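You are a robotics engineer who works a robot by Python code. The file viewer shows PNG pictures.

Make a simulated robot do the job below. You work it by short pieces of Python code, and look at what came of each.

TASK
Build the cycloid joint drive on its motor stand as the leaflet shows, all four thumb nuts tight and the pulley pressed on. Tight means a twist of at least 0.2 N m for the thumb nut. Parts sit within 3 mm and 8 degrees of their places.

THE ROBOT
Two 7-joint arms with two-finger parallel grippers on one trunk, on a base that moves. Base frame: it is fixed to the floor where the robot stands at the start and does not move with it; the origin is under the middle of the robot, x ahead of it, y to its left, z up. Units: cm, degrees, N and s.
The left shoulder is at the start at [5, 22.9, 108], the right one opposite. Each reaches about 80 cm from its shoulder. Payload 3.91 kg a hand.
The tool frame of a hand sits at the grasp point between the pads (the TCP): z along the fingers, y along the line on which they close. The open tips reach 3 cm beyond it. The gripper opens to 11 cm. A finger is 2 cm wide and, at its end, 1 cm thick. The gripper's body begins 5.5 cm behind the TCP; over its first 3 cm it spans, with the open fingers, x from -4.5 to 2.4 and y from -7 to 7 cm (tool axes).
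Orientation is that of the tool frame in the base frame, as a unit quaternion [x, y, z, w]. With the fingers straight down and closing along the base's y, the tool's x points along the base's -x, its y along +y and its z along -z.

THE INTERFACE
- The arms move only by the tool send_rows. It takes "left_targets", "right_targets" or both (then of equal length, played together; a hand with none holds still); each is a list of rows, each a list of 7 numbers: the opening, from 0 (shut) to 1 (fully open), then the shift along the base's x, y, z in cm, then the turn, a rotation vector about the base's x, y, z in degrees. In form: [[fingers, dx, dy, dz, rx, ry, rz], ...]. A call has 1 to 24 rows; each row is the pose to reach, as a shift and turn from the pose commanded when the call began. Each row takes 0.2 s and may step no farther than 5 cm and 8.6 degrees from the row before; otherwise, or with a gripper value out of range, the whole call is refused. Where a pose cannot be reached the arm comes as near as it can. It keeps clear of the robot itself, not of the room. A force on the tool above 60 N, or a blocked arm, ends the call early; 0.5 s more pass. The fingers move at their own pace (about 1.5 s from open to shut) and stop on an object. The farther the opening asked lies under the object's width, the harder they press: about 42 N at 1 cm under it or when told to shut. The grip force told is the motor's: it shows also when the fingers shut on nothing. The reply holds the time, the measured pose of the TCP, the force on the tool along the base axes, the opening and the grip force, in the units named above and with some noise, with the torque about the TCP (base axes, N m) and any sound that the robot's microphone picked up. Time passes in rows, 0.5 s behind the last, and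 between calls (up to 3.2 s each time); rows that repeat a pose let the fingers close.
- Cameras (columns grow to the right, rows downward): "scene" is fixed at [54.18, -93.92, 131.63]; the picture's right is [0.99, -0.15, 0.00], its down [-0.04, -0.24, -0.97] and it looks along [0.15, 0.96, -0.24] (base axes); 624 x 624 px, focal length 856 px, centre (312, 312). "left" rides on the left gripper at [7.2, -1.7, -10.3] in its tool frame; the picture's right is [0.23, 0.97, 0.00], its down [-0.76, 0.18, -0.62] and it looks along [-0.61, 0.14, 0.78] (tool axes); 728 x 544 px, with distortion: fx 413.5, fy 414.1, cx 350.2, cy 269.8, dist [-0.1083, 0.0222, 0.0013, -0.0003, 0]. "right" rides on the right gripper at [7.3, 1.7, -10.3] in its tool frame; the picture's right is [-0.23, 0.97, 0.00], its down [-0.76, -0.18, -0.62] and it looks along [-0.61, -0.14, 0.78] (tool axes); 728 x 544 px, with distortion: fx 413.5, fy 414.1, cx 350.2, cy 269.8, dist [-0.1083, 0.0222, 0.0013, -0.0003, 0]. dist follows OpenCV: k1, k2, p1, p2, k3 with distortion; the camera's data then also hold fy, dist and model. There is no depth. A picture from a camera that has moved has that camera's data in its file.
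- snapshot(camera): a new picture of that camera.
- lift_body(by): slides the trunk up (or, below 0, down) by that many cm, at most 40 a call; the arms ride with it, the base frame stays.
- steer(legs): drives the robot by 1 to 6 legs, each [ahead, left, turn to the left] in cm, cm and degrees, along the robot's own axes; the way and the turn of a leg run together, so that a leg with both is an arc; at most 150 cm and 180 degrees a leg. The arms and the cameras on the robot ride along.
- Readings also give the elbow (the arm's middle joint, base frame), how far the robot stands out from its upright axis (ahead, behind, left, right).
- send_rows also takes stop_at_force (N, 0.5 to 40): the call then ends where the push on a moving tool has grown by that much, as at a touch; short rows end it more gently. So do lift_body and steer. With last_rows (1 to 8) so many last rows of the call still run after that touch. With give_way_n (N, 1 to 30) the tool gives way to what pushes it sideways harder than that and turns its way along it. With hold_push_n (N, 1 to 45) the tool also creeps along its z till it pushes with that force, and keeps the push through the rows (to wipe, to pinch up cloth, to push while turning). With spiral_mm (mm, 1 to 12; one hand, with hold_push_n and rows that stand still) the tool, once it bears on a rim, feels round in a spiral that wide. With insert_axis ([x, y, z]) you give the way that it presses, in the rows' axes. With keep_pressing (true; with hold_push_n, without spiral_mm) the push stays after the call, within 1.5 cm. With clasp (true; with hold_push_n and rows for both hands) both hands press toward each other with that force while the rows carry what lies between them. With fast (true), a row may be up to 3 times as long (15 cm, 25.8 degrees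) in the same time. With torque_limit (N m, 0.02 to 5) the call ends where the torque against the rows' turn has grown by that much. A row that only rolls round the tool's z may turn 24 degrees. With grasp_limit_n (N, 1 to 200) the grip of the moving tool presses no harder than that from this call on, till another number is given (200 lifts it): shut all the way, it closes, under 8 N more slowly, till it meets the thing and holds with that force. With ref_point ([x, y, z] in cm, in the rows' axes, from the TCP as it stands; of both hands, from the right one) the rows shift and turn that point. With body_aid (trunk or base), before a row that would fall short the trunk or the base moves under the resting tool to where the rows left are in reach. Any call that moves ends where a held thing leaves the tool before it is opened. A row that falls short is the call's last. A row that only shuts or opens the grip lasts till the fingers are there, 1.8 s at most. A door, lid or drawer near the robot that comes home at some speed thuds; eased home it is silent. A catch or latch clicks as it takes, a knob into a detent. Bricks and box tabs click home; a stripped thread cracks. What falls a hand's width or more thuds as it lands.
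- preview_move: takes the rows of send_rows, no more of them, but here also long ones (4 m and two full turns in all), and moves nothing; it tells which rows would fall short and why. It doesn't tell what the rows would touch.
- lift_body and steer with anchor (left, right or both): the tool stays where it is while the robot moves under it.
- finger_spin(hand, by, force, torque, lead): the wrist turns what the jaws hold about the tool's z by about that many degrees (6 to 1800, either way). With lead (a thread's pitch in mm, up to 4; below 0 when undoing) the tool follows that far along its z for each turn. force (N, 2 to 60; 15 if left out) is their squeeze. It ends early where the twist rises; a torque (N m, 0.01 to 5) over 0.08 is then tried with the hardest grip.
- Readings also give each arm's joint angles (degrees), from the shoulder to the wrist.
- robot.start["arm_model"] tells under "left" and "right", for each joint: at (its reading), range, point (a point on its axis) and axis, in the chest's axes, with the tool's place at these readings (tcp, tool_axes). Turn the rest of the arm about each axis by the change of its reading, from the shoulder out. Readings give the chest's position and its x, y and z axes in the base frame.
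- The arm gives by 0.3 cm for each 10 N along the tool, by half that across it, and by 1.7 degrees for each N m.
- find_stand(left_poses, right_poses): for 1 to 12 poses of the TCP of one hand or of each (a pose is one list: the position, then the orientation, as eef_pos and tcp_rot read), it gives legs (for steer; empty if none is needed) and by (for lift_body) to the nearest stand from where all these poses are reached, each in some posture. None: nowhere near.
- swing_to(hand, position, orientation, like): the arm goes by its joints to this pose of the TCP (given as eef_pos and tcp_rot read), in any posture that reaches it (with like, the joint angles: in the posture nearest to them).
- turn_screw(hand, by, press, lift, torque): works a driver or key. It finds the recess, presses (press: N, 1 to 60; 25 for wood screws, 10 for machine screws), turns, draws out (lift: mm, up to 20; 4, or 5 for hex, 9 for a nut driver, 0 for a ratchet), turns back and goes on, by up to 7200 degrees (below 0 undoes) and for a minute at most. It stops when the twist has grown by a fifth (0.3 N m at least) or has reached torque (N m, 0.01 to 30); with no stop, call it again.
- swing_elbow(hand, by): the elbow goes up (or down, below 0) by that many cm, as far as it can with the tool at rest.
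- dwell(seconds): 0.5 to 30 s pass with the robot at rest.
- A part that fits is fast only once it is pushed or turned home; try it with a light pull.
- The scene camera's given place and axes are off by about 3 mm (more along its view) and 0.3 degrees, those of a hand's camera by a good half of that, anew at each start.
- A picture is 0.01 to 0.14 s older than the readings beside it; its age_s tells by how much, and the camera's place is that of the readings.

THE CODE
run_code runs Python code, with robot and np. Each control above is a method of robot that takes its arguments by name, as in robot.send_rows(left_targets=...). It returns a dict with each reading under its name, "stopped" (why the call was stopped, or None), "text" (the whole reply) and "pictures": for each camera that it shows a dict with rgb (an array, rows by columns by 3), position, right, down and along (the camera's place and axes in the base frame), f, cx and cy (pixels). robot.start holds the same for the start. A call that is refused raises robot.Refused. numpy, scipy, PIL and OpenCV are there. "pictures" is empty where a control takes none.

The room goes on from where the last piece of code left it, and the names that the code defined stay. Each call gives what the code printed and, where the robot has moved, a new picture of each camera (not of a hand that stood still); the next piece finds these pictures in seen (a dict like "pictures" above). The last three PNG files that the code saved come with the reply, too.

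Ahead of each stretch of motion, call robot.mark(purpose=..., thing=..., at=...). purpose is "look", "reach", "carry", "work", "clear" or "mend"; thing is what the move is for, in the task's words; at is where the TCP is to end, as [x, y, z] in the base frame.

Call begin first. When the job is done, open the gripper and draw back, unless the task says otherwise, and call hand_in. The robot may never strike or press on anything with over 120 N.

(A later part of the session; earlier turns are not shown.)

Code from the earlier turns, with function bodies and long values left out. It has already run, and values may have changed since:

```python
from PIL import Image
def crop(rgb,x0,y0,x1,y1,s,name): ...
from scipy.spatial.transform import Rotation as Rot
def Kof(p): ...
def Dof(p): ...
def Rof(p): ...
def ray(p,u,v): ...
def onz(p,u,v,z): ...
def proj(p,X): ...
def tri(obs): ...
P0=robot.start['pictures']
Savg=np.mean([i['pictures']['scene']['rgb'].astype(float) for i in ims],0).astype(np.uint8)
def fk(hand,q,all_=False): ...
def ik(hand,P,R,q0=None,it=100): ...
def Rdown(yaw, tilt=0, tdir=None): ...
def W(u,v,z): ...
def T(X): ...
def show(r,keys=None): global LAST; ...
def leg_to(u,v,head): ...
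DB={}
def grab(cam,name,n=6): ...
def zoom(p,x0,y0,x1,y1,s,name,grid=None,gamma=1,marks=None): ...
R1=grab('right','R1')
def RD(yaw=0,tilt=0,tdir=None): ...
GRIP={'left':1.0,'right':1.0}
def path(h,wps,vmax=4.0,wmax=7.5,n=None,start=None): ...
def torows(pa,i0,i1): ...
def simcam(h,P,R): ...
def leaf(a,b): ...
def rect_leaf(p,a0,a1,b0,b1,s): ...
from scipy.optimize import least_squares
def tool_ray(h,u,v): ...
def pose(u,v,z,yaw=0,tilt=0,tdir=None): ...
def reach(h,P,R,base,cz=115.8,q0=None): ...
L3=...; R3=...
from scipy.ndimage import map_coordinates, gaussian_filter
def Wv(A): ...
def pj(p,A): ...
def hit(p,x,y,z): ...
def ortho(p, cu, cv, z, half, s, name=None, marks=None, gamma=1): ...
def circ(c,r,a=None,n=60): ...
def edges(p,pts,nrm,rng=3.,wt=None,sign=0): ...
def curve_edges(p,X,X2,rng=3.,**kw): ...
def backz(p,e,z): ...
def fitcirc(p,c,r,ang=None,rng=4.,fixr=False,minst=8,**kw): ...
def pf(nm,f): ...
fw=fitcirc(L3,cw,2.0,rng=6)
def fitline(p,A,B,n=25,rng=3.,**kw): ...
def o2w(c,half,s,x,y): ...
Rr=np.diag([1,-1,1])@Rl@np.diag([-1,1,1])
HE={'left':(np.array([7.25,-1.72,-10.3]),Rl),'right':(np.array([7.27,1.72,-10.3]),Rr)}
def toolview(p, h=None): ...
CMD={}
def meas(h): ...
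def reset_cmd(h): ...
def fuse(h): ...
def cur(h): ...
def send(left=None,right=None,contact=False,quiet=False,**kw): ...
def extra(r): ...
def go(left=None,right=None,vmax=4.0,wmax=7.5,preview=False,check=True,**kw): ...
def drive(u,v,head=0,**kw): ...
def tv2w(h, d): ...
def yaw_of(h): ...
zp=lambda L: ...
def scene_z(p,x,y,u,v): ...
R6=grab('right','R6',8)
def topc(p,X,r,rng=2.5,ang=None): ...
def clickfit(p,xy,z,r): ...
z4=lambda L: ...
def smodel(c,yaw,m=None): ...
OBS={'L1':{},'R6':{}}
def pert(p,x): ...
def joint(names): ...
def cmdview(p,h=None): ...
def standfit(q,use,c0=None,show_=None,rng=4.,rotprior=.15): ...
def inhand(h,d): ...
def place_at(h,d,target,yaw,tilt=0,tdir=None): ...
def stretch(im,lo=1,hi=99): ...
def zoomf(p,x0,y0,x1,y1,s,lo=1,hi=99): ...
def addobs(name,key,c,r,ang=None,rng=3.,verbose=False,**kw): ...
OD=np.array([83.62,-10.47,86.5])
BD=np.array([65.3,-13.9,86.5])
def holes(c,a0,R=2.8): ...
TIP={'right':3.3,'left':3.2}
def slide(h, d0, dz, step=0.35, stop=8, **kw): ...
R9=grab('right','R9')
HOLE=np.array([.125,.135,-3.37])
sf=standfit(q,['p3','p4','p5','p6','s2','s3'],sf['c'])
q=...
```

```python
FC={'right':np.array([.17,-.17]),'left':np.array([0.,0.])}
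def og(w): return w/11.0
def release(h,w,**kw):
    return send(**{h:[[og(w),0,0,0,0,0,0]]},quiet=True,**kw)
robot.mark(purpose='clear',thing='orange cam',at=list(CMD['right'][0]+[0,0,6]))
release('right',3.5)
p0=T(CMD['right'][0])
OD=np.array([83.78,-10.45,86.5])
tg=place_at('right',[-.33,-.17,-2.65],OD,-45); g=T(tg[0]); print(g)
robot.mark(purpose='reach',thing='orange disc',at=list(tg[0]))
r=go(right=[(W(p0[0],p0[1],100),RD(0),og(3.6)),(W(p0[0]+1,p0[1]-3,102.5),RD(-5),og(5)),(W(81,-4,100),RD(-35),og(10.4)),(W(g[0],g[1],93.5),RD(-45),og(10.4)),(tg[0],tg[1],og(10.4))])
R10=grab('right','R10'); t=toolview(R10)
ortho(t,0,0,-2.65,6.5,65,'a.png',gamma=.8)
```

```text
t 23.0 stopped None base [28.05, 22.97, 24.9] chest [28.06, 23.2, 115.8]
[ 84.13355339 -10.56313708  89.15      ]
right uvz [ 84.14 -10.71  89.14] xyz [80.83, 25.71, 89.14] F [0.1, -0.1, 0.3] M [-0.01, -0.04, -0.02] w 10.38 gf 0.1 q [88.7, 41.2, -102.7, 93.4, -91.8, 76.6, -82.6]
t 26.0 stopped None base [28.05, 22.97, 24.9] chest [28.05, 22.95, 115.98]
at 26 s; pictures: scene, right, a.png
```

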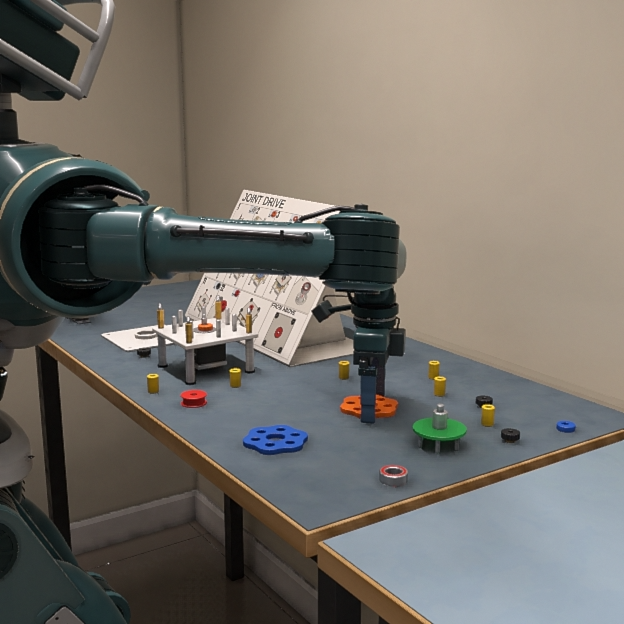

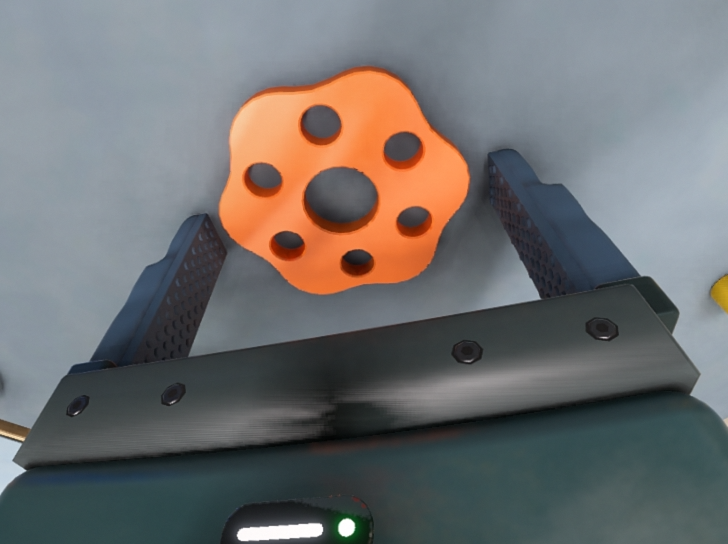

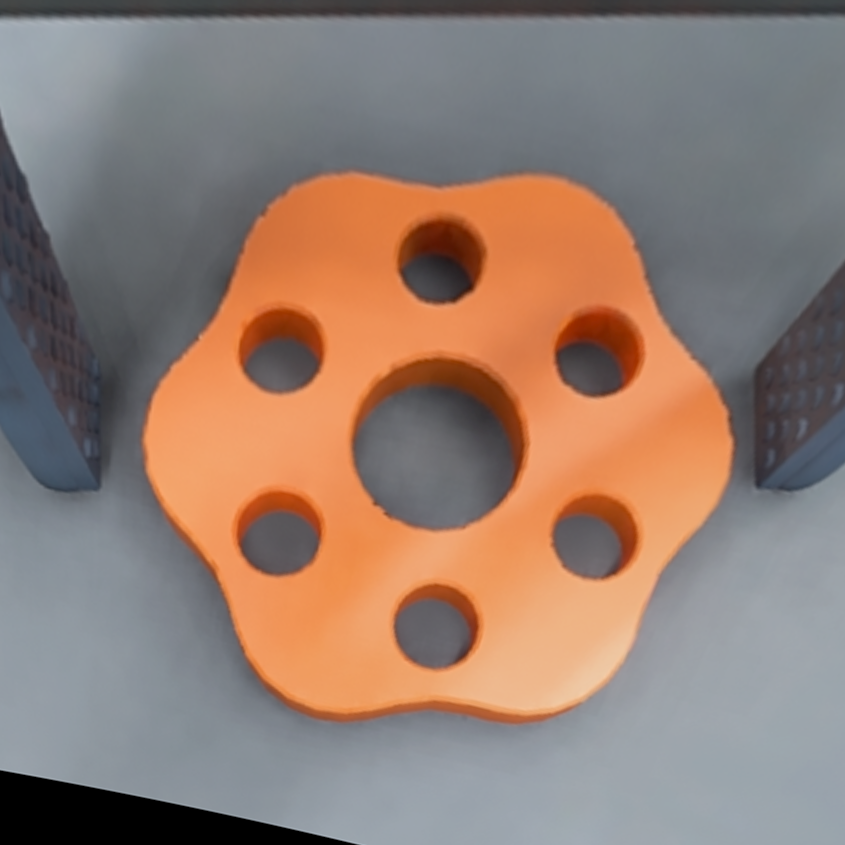

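```python
def discfit(q,c,a0,col='o',ks=range(6),centre=True,R=2.8,tiltprior=1.0,verbose=True,rng=4):
    kw=dict(wt=[.3,.7,0],sign=-1) if col=='o' else dict(wt=[0,.4,.6],sign=-1)
    x=np.r_[c,a0,0,0].astype(float)
    def M_(x):
        Rm=Rot.from_rotvec(np.radians([x[4],x[5],0])).as_matrix()
        M={k:x[:3]+Rm@np.array([R*np.cos(np.radians(x[3]+60*k)),R*np.sin(np.radians(x[3]+60*k)),0]) for k in ks}
        if centre: M['c']=x[:3].copy()
        return M
    for it in range(3):
        M=M_(x); ob={}; wt={}; rr={}
        for k in M:
            f=fitcirc(q,M[k],1.36 if k=='c' else .67,rng=rng if it==0 else 2,minst=4,**kw); ob[k]=pj(q,f['c'])[0]; wt[k]=.1+30*f['mad']; rr[k]=f['r']
        kk=list(ob)
        so=least_squares(lambda x:np.r_[((pj(q,[M_(x)[k] for k in kk])-np.array([ob[k] for k in kk]))/np.array([wt[k] for k in kk])[:,None]).ravel(),x[4:]/tiltprior,(x[2]-c[2])/.5],x,loss='cauchy',f_scale=2); x=so.x
    M=M_(x)
    if verbose: print('disc',x[:3].round(3),'a0',x[3].round(2),'tilt',x[4:].round(2),{k:((pj(q,M[k])[0]-ob[k]).round(1).tolist(),float(rr[k])) for k in kk})
    return x
x=discfit(t,[-.3,-.25,-2.65],0)
d=tv2w('right',[x[0]+.36,x[1]+.17,-.03]); print(T(d))
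r=send(right=[[og(9.9),*d,0,0,x[3]*1.0],[og(7.5),*d,0,0,x[3]*1.0]],grasp_limit_n=30)
R11=grab('right','R11'); t=toolview(R11); x=discfit(t,[-.36,-.17,x[2]],0)
ortho(t,0,0,-2.65,6.5,65,'a.png',gamma=.8)
```

```text
disc [-0.345 -0.238 -2.632] a0 -0.69 tilt [-0.17 -0.1 ] {0: ([0.0, 0.0], 0.655), 1: ([-0.0, -0.0], 0.657), 2: ([0.0, 0.0], 0.655), 3: ([0.0, -0.0], 0.656), 4: ([-0.1, -0.0], 0.657), 5: ([0.2, -0.1], 0.661), 'c': ([-0.0, 0.1], 1.328)}
[-0.0371504  -0.05830976 -0.03      ]
right uvz [ 83.98 -10.75  89.12] xyz [80.7, 25.61, 89.12] F [-0.1, -0.5, 0.2] M [-0.01, 0.01, -0.03] w 8.91 gf 25.0 q [88.7, 41.3, -102.6, 93.8, -92.0, 76.6, -81.5]
t 27.4 stopped None base [28.05, 22.97, 24.9] chest [28.05, 22.94, 115.98]
disc [-0.239 -0.161 -2.652] a0 0.16 tilt [-0.28 -0.03] {0: ([-0.1, 0.1], 0.654), 1: ([-0.0, 0.0], 0.656), 2: ([0.0, -0.0], 0.656), 3: ([0.0, -0.1], 0.655), 4: ([-0.0, 0.2], 0.658), 5: ([0.2, -0.9], 0.698), 'c': ([-0.1, 0.1], 1.326)}
at 27 s; pictures: scene, right, a.png
```

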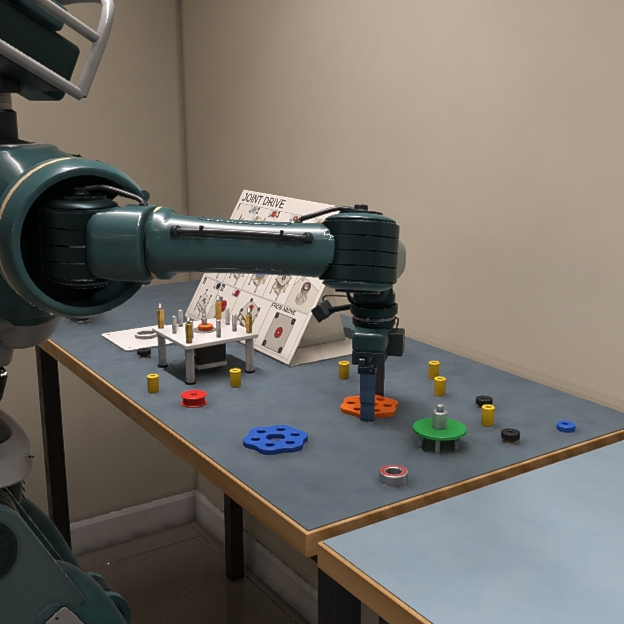

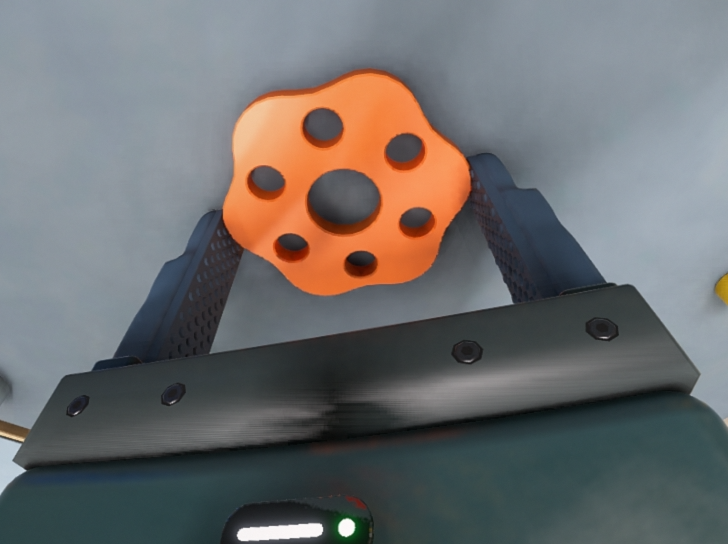

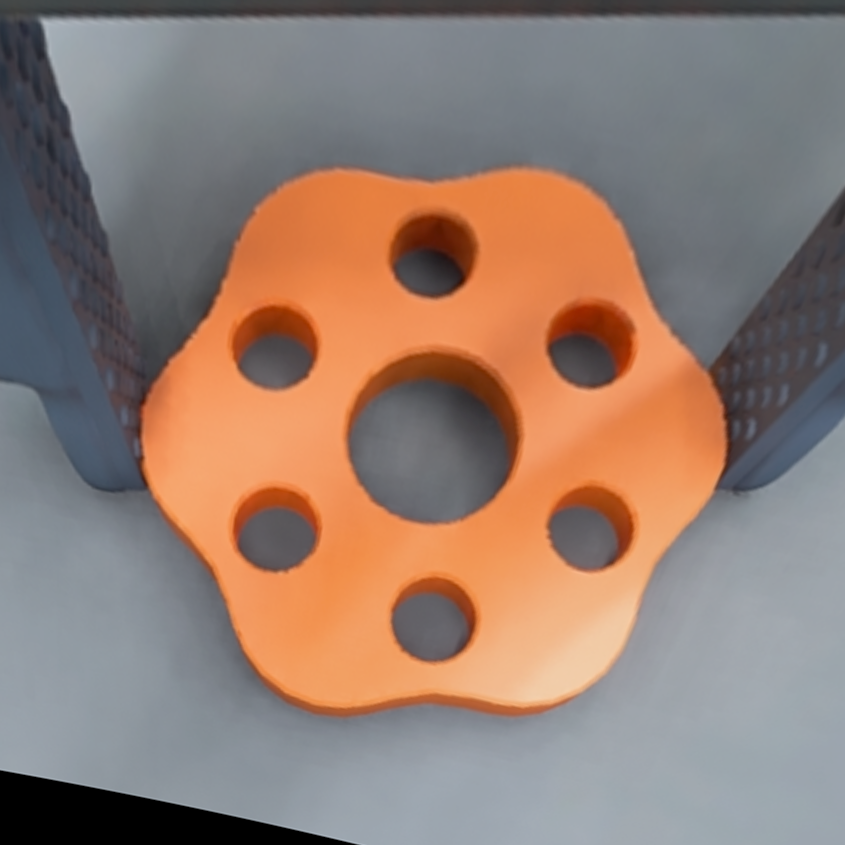

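```python
DI=x.copy(); ST=dict(c=np.array([72.02,20.79,-.06]),yaw=.42)
def ecc(c,yaw,s): a=np.radians(-90+yaw); return np.array([c[0]+s*.3*np.cos(a),c[1]+s*.3*np.sin(a)])
e=ecc(ST['c'],ST['yaw'],1); tg=place_at('right',DI[:3],[e[0],e[1],97.6],-90+ST['yaw']-DI[3]); g=T(tg[0]); p0=T(CMD['right'][0]); print(g)
robot.mark(purpose='carry',thing='orange disc',at=list(tg[0]-[0,0,4]))
r=go(right=[(W(p0[0]-.3,p0[1]+.5,93),RD(-46)),(W(78,2,101.5),RD(-65)),(W(g[0]+.3,g[1]-2.5,102.3),RD(-88)),tg])
R12=grab('right','R12'); x=discfit(toolview(R12),DI[:3],DI[3])
q=cmdview(R12); print({k:pj(q,v)[0].round(0).tolist() for k,v in smodel(ST['c'],ST['yaw']).items()})
```

```text
[ 72.18444361  20.25199164 100.2518497 ]
right uvz [ 72.05  20.25 100.25] xyz [56.83, 48.7, 100.25] F [-0.6, -0.3, -0.1] M [-0.03, 0.0, -0.02] w 8.91 gf 25.0 q [102.3, -4.1, -96.3, 87.2, -77.3, 83.7, -0.3]
t 30.0 stopped None base [28.05, 22.97, 24.9] chest [28.05, 23.04, 115.61]
disc [-0.26  -0.162 -2.598] a0 -0.03 tilt [ 0.48 -0.04] {0: ([0.8, -0.7], 0.598), 1: ([0.1, 0.2], 0.721), 2: ([-0.4, 0.1], 0.698), 3: ([0.4, -0.0], 0.662), 4: ([-0.1, 0.1], 0.678), 5: ([-0.6, 0.9], 0.701), 'c': ([-0.2, -1.0], 1.372)}
{'p0': [370.0, 271.0], 'p1': [454.0, 219.0], 'p2': [471.0, 113.0], 'p3': [377.0, 28.0], 'p4': [247.0, 62.0], 'p5': [213.0, 172.0], 'p6': [273.0, 254.0], 's0': [501.0, 277.0], 's1': [491.0, -25.0], 's2': [128.0, 73.0], 's3': [255.0, 320.0]}
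at 30 s; pictures: scene, right
```

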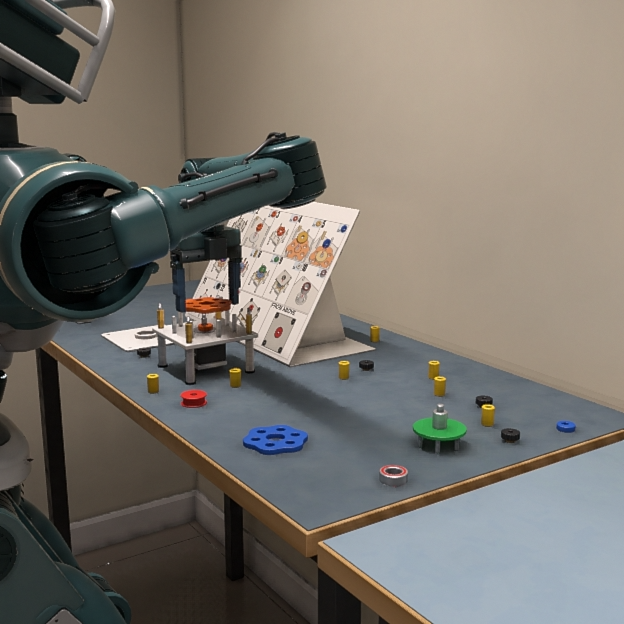

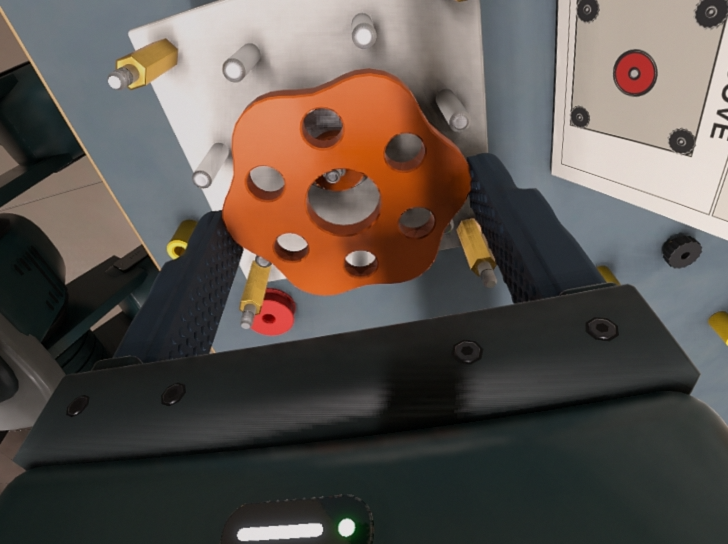

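```python
def coarse(q,use,c0=None,span=.7):
    c=np.array(ST['c'] if c0 is None else c0,float); M=smodel(c,ST['yaw']); g=q['f32'].mean(-1); best=None
    A=np.array([circ(M[k],(.262 if k[0]=='p' else .197)*.7,n=12) for k in use]); B=np.array([circ(M[k],(.262 if k[0]=='p' else .197)*1.3,n=12) for k in use])
    for du in np.arange(-span,span+.01,.06):
        for dv in np.arange(-span,span+.01,.06):
            a=pj(q,(A+[du,dv,0]).reshape(-1,3)); b=pj(q,(B+[du,dv,0]).reshape(-1,3))
            s=np.percentile((map_coordinates(g,a.T[::-1],order=1)-map_coordinates(g,b.T[::-1],order=1)).reshape(len(use),-1),35,axis=1).sum()
            if best is None or s>best[0]: best=(s,du,dv)
    return c+[best[1],best[2],0]
use=['p2','p3','p4','p5','s2','s0','s3']
sf=standfit(q,use,coarse(q,use))
zoom(R12,100,0,520,340,3,'a.png',marks=pj(q,list(sf['M'].values())))
print(np.abs(R12['f32']-R11['f32']).mean(), inhand('right',DI[:3]), ecc(sf['c'],sf['yaw'],1), yaw_of('right'))
t=toolview(R12); print(fitcirc(t,[DI[0],DI[1],DI[2]],1.33,ang=np.r_[100:260:4],rng=2)['c'])
```

```text
stand [71.517 20.669  0.127] yaw 0.28 tilt [ 0.14 -0.05] {'p2': [-0.1, -0.3], 'p3': [0.0, -0.2], 'p4': [-0.0, 0.1], 'p5': [0.3, -0.1], 's2': [0.1, 0.1], 's3': [-0.3, 0.1]}
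37.80117 [71.96634985 20.48505783 97.59896581] [71.51873668 20.36944381] -89.62821313310522
[-0.269 -0.164 -2.652]
at 30 s; pictures: a.png
```

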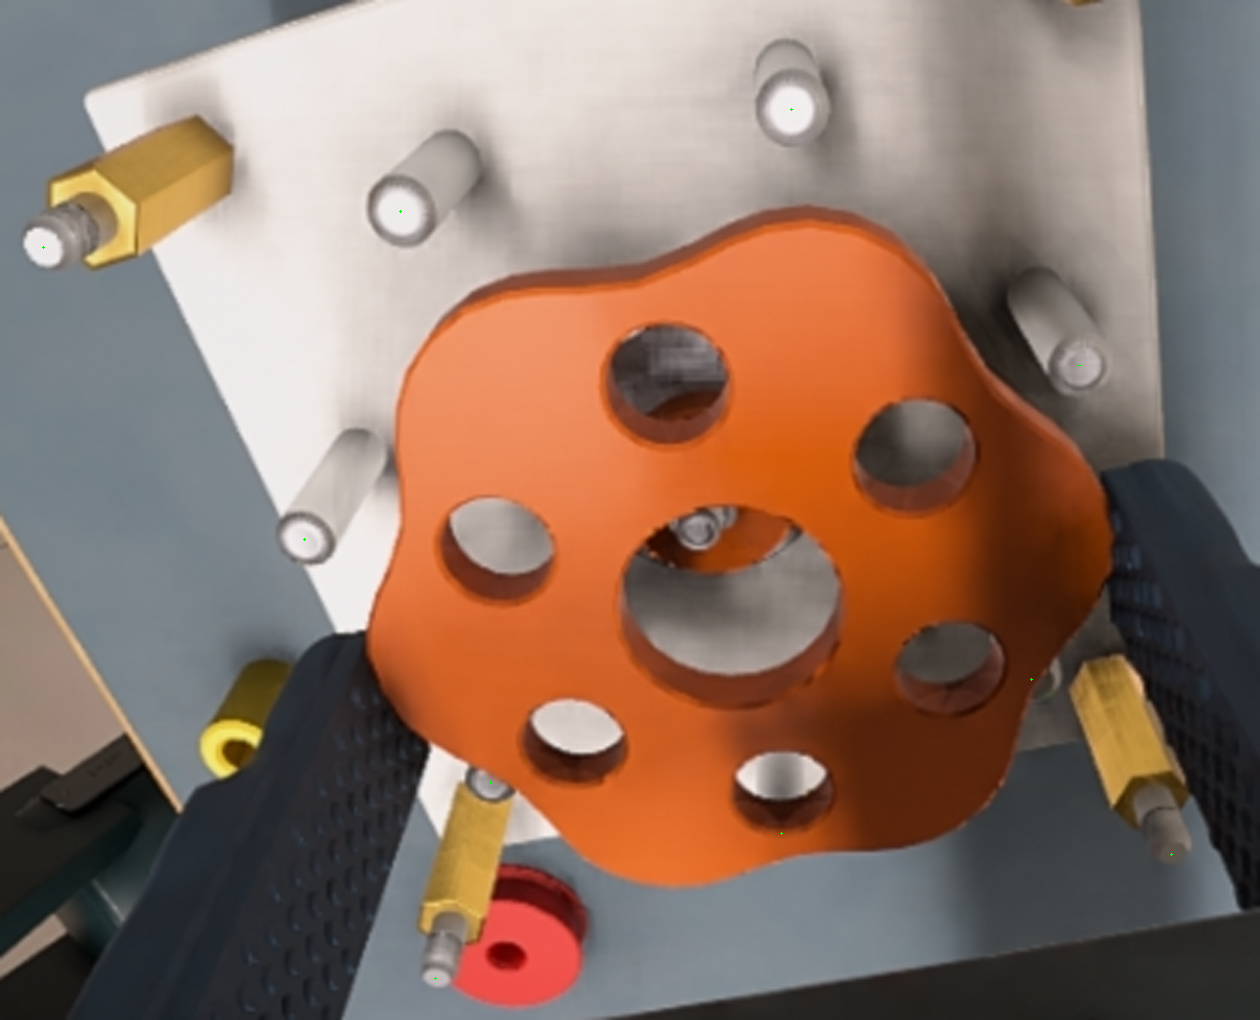

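```python
DI[0]=-.25
e=ecc(sf['c'],sf['yaw'],1); tg=place_at('right',DI[:3],[e[0],e[1],94.75+sf['c'][2]],-90+sf['yaw']-DI[3])
r=go(right=[(tg[0]+[0,0,1.9],tg[1]),tg],vmax=1.5)
R13=grab('right','R13'); q=cmdview(R13); use=['p3','p4','p5','p2','s2']
sf=standfit(q,use,sf['c']); print(inhand('right',DI[:3]), ecc(sf['c'],sf['yaw'],1))
zoom(R13,100,0,520,340,3,'a.png',marks=np.r_[pj(q,list(sf['M'].values())),pj(q,circ([*ecc(sf['c'],sf['yaw'],1),93.6+sf['c'][2]],1.25))])
```

```text
right uvz [71.72 20.15 97.49] xyz [56.57, 48.47, 97.49] F [0.5, -0.3, -0.9] M [-0.01, -0.02, -0.02] w 8.91 gf 24.7 q [100.2, -4.0, -98.6, 88.9, -79.5, 81.1, 1.5]
t 30.8 stopped None base [28.05, 22.97, 24.9] chest [28.05, 23.03, 115.61]
stand [7.1545e+01 2.0709e+01 2.1000e-02] yaw 0.42 tilt [-0.05 -0.05] {'p3': [0.4, -0.1], 'p4': [-0.3, 0.2], 'p5': [-0.0, -0.1], 'p2': [-0.3, -0.1], 's2': [0.0, 0.0]}
[71.5303681  20.37752488 94.86417266] [71.5475125  20.40946124]
at 31 s; pictures: scene, right, a.png
```

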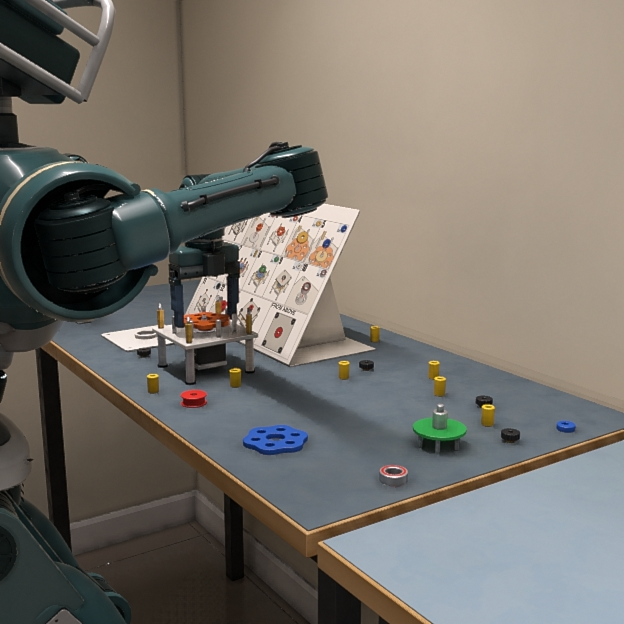

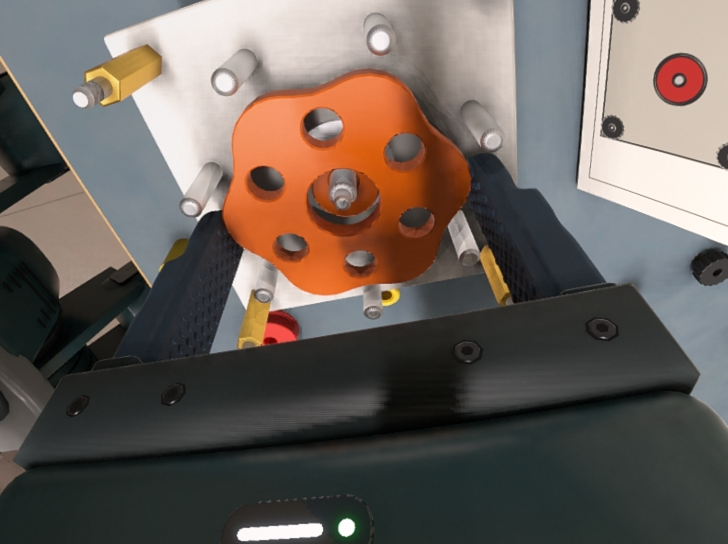

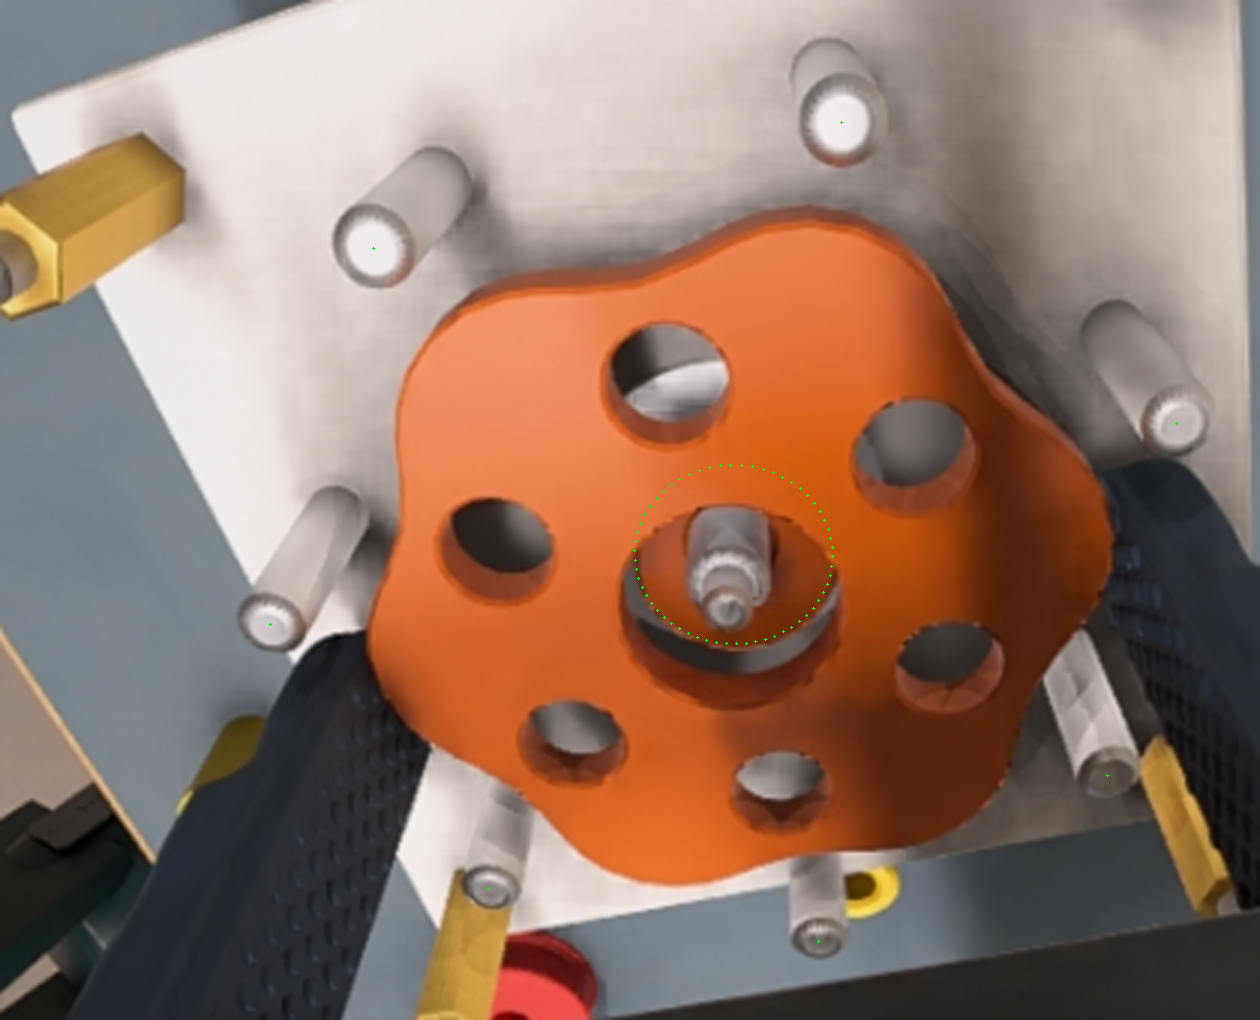

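```python
robot.mark(purpose='work',thing='orange disc',at=list(CMD['right'][0]-[0,0,1.25]))
r=slide('right',[.015,.02,0],1.6,step=.25,stop=7)
R14=grab('right','R14'); q=cmdview(R14); sf=standfit(q,['p2','p3','p4','p5','s2'],sf['c']); x=discfit(toolview(R14),DI[:3],DI[3]); print(inhand('right',x[:3]), ecc(sf['c'],sf['yaw'],1),yaw_of('right'))
zoom(R14,200,50,500,320,4,'a.png')
```

```text
right uvz [71.6  20.2  96.15] xyz [56.44, 48.47, 96.15] F [0.5, -0.5, 0.7] M [0.01, 0.03, -0.02] w 8.91 gf 24.7 q [99.0, -4.3, -99.6, 88.8, -80.7, 80.1, 1.7]
t 33.2 stopped stopped in row 8 (right hand): the force on the tool changed by as much as was asked; the commanded pose now lies on the row's line, as far along as the tool got base [28.05, 22.97, 24.9] chest [28.04, 23.02, 115.61]
stand [71.455 20.731 -0.131] yaw 0.44 tilt [-0.09  0.02] {'p2': [-0.3, 0.4], 'p3': [0.2, -0.3], 'p4': [-0.1, 0.3], 'p5': [0.1, -0.4], 's2': [-0.0, 0.1]}
disc [-0.219 -0.187 -2.733] a0 0.13 tilt [-0.85 -0.66] {0: ([0.3, -0.1], 0.659), 1: ([0.0, 0.5], 0.599), 2: ([0.8, -0.3], 0.665), 3: ([-0.0, 0.2], 0.683), 4: ([0.1, 0.0], 0.671), 5: ([-0.1, -0.0], 0.654), 'c': ([-0.2, -1.6], 1.392)}
[71.41424705 20.41940206 93.41659292] [71.45687572 20.43080332] -89.89514312264053
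at 33 s; pictures: scene, right, a.png
```

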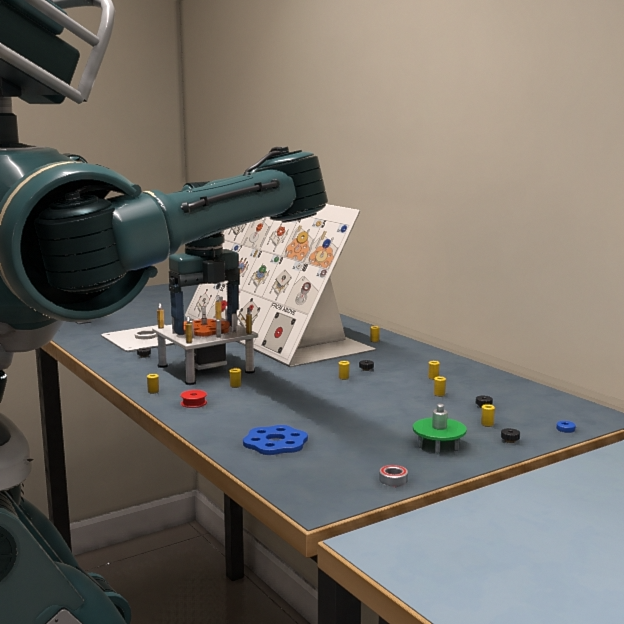

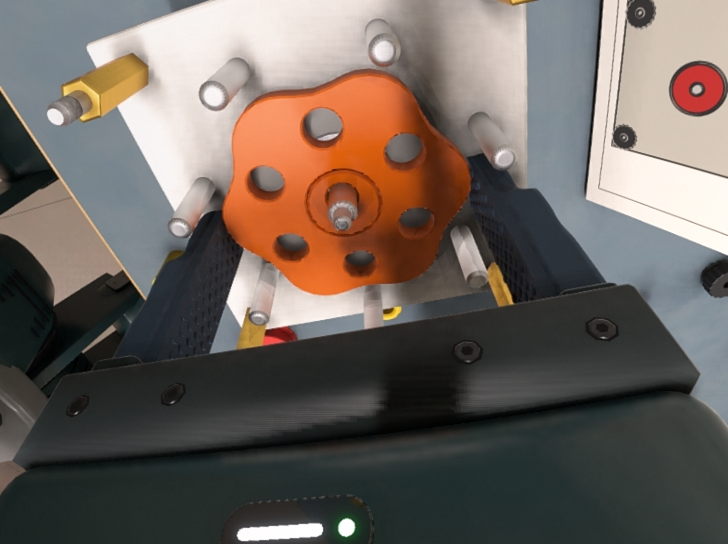

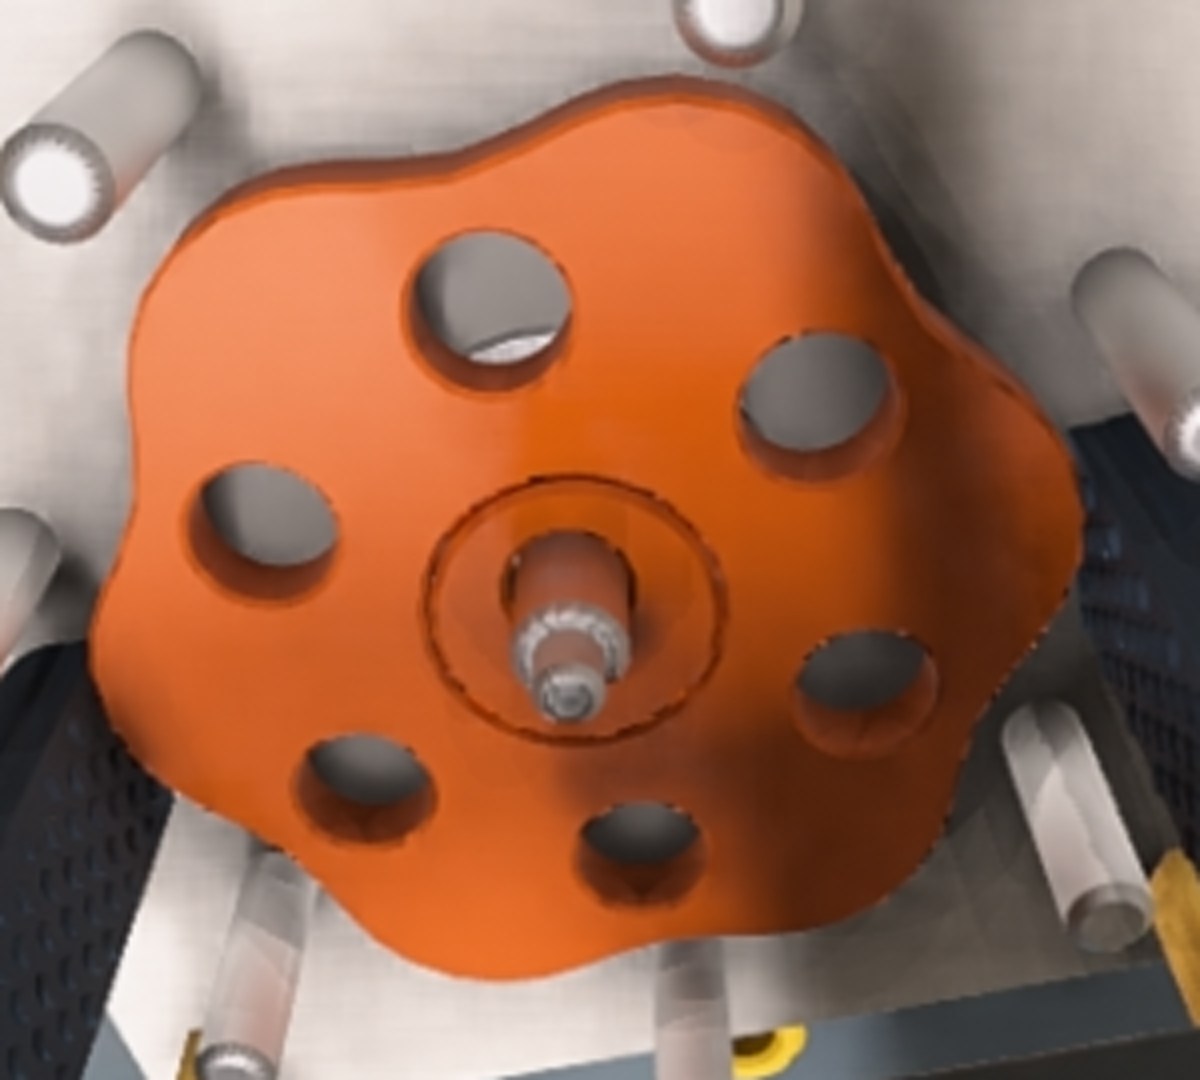

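```python
HE['right']=(np.array([7.49,1.90,-10.3]),Rr); FC['right']=np.array([-.05,.01])
ST=dict(c=np.array([71.77,20.93,0.]),yaw=.4)
def recam(p):
    # picture re-posed from the TCP reading and the refined mount
    h=p['cam']; R=Rot.from_quat(p['quat']).as_matrix(); q=simcam(h,p['tcp'],R); q['rgb']=p['rgb']; q['f32']=p['f32']; q['cam']=h; return q
S0=dict(P0['scene']); S0['rgb']=Savg; S0['f32']=Savg.astype(np.float32)
M=smodel(ST['c'],ST['yaw'])
s10=lambda X,Y:(X/10+150-.5,Y/10+290-.5)
LM=[(M['s2'],s10(98,135)),(M['s3'],s10(383,272)),(M['s0'],s10(986,180)),(M['p5'],s10(238,264)),(M['p4'],s10(303,203)),(M['p0'],s10(684,302)),(M['p6'],s10(412,314))]
c4=lambda X,Y:(X/4+220-.5,Y/4+310-.5)
q1=recam(R1); q3=recam(R3)
pts=dict(ocam=hit(q3,345,135,86.5),odisc=hit(q1,425,159.5,86.5),bdisc=hit(q3,677,75,86.5),r7=hit(q1,326.3,260,88.4),r6=hit(q1,430.3,258.7,88.4),r5=hit(q1,483.3,276.7,88.4),bcam=hit(q1,293,301.3,86.5),r2=hit(recam(R6),*OBS['R6']['r2'],88.4))
for k,v in pts.items(): print(k,v.round(2))
LM+=[(pts['ocam'],c4(444,685)),(pts['odisc'],c4(597,376)),(pts['bdisc'],c4(222,506)),(pts['r7'],c4(1073,388)),(pts['r6'],c4(880,273)),(pts['r5'],c4(856,210)),(pts['bcam'],c4(1385,457)),(pts['r2'],s10(853,800))]
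so=least_squares(lambda x:np.r_[((pj(pert(S0,x),[a for a,b in LM])-np.array([b for a,b in LM]))/.5).ravel(),x[:3]/.4,x[3:]/.4],np.zeros(6),loss='soft_l1'); SX=so.x; print(SX.round(2),(so.fun[:-6]*.5).round(1))
SCN=pert(S0,SX)
def scn(p): return pert(p,SX)
X,res=tri([(SCN,60+1190/20-40-.5,297+335/20-.5),(L3,*pj(L3,fw['c'])[0])]); print('washer',T(X).round(2),res)
tl=toolview(L3)
Image.fromarray(ortho(tl,0,0,-3.2,4.5,100,gamma=.55,marks=[[a,b] for a in(-1,0,1) for b in(-3.005,3.005)])).save('a.png')
```

```text
ocam [ 63.36 -29.26  86.5 ]
odisc [ 83.4  -10.43  86.5 ]
bdisc [ 64.98 -13.52  86.5 ]
r7 [ 93.77 -24.92  88.4 ]
r6 [ 96.53 -11.49  88.4 ]
r5 [101.21  -4.61  88.4 ]
bcam [101.54 -32.2   86.5 ]
r2 [71.84  9.97 88.4 ]
[-0.58  0.44 -0.37 -0.09  0.17  0.04] [ 0.  -0.3  0.2 -0.7  0.2 -0.8  0.2  0.4 -0.1  0.   0.1  0.1 -0.2 -0.
 -0.1  0.1 -0.   0.1 -0.6  0.3  0.5 -0.3  0.2  0.3 -0.4  0.2 -1.3 -0.6
  1.1  0.6]
washer [64.55 65.88 87.24] [array([-0.5,  0.2]), array([-1.3,  1.8])]
at 33 s; pictures: a.png
```

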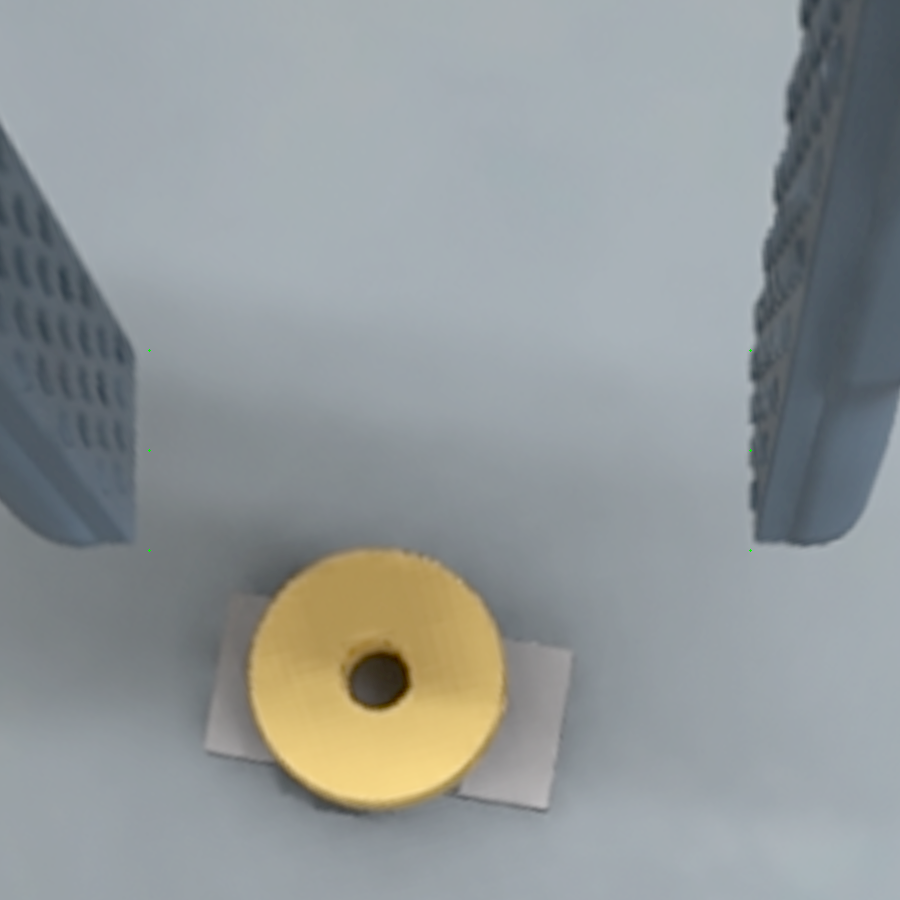

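```python
TIP['left']=3.25; FC['left']=np.array([.03,.04])
robot.mark(purpose='clear',thing='orange disc',at=list(CMD['right'][0]+[0,0,6]))
release('right',9.7)
p0=T(CMD['right'][0])
WA=np.array([64.45,65.95,87.25])
tl_=place_at('left',[.03,.04,-2.75],WA,0)
robot.mark(purpose='reach',thing='washer',at=list(tl_[0]))
r=go(right=[(W(p0[0],p0[1],100.3),RD(-90),og(9.7)),(W(p0[0]+1,p0[1]-3,102.8),RD(-86),og(9.5)),(W(84,-10,101),RD(-50),og(6)),(W(93,-28,99),RD(-25),og(4.2))],
     left=[(tl_[0]+[0,0,3],RD(0),og(5.8)),(tl_[0],tl_[1],og(5.6))])
L4=grab('left','L4'); R15=grab('right','R15'); S15=grab('scene','S15')
t=toolview(L4)
for z in (-2.55,-2.75,-2.95): pf(z,fitcirc(t,hit(t,355,200,z),2.0,ang=np.r_[-80:80:4,100:260:4],rng=8))
t3=toolview(L3); pf('L3',fitcirc(t3,hit(t3,387,146,-11.5),2.0,ang=np.r_[-80:80:4,100:260:4],rng=3))
Image.fromarray(np.hstack([ortho(t,0,0,-2.75,4,90,gamma=.7),zoomf(S15,60,292,100,332,18)])).save('a.png')
ortho(recam(R15),101.6,-32.3,86.5,2,150,'b.png')
```

```text
t 33.7 stopped None base [28.05, 22.97, 24.9] chest [28.05, 23.02, 115.61]
left uvz [64.53 65.89 89.95] xyz [30.79, 86.94, 89.95] F [-0.8, -0.7, 0.0] M [-0.03, 0.02, 0.03] w 5.62 gf 0.1 q [79.9, 102.2, -94.2, 100.2, 89.6, -75.7, -2.3]
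right uvz [ 93.17 -27.97  99.21] xyz [96.29, 13.86, 99.21] F [-1.0, -0.6, -0.6] M [0.01, -0.03, 0.01] w 4.18 gf 0.1 q [94.9, 44.2, -94.6, 59.0, -86.0, 91.0, -140.3]
t 37.7 stopped None base [28.05, 22.97, 24.9] chest [27.99, 23.02, 115.72]
-2.55 {'c': array([-0.072,  0.122, -2.55 ]), 'r': np.float64(2.035), 'mad': 0.0098, 'n': 80}
-2.75 {'c': array([ 0.04 ,  0.151, -2.75 ]), 'r': np.float64(2.067), 'mad': 0.0104, 'n': 80}
-2.95 {'c': array([ 0.152,  0.179, -2.95 ]), 'r': np.float64(2.099), 'mad': 0.0102, 'n': 80}
L3 {'c': array([  0.817,   2.244, -11.5  ]), 'r': np.float64(2.039), 'mad': 0.0068, 'n': 80}
at 38 s; pictures: scene, right, left, a.png, b.png
```

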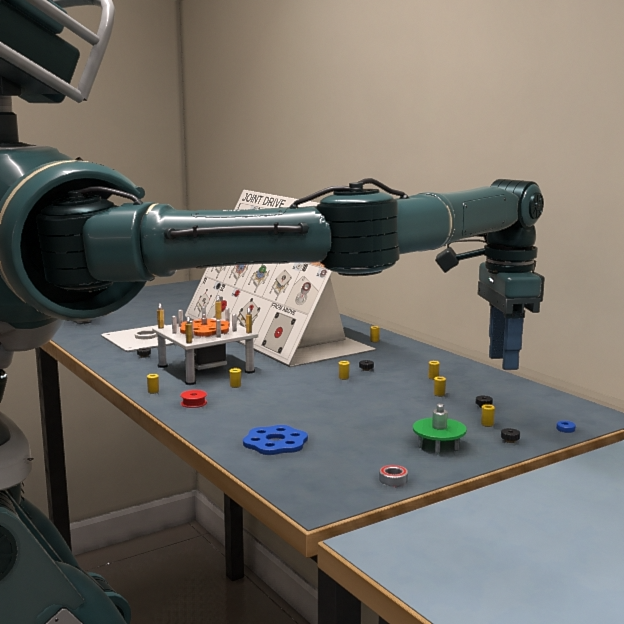

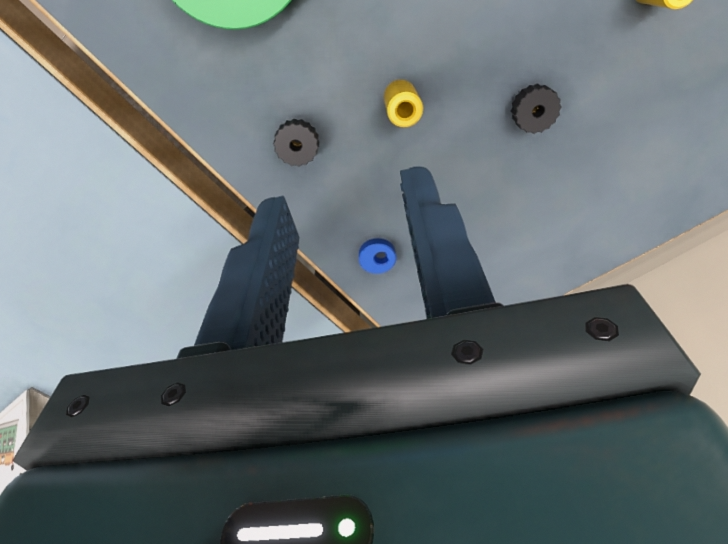

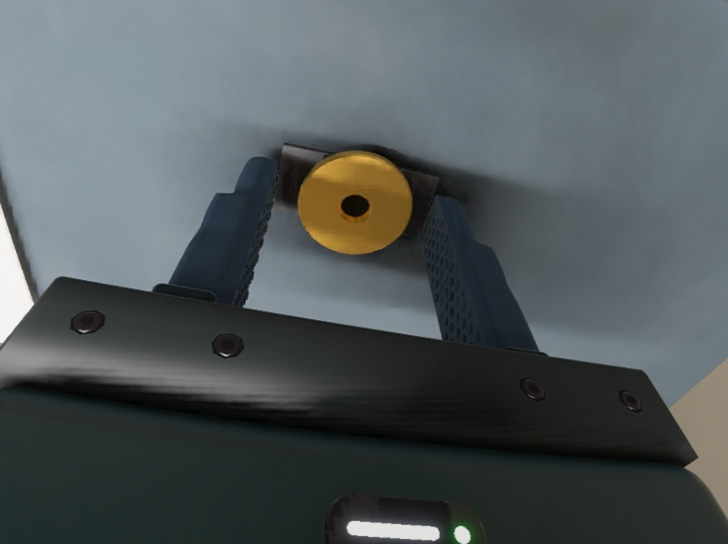

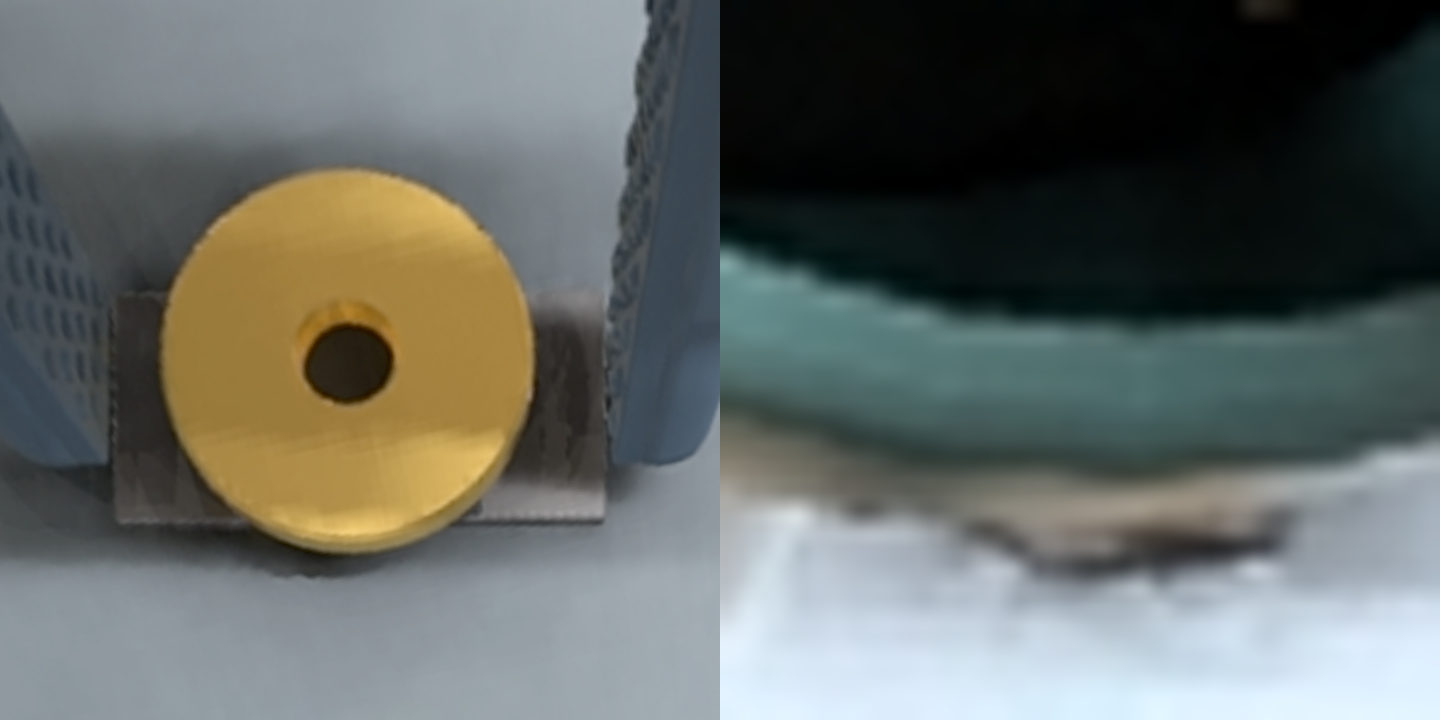

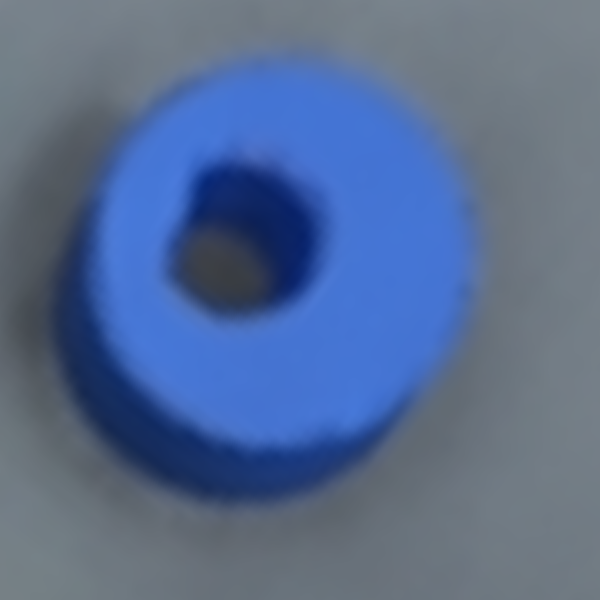

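```python
d=tv2w('left',[0,.11,-.1])
r=send(left=[[og(5.0),*d,0,0,0],[og(2.8),*d,0,0,0]],grasp_limit_n=25)
L5=grab('left','L5'); t=toolview(L5)
for z in (-2.3,-2.6,-2.9): pf(z,fitcirc(t,hit(t,353,205,z),2.05,ang=np.r_[-70:70:3],rng=6))
ortho(t,0,0,-2.7,3.2,130,'a.png',gamma=.7)
```

```text
left uvz [64.45 65.82 89.91] xyz [30.75, 86.84, 89.91] F [0.4, 0.1, 0.8] M [-0.03, 0.03, 0.0] w 4.1 gf 22.7 q [79.8, 102.1, -94.3, 100.0, 89.7, -75.5, -2.4]
t 38.8 stopped None base [28.05, 22.97, 24.9] chest [27.99, 23.02, 115.72]
-2.3 {'c': array([-0.203, -0.011, -2.3  ]), 'r': np.float64(2.008), 'mad': 0.0045, 'n': 47}
-2.6 {'c': array([-0.036,  0.03 , -2.6  ]), 'r': np.float64(2.056), 'mad': 0.0043, 'n': 47}
-2.9 {'c': array([ 0.132,  0.071, -2.9  ]), 'r': np.float64(2.104), 'mad': 0.0043, 'n': 47}
at 39 s; pictures: scene, left, a.png
```

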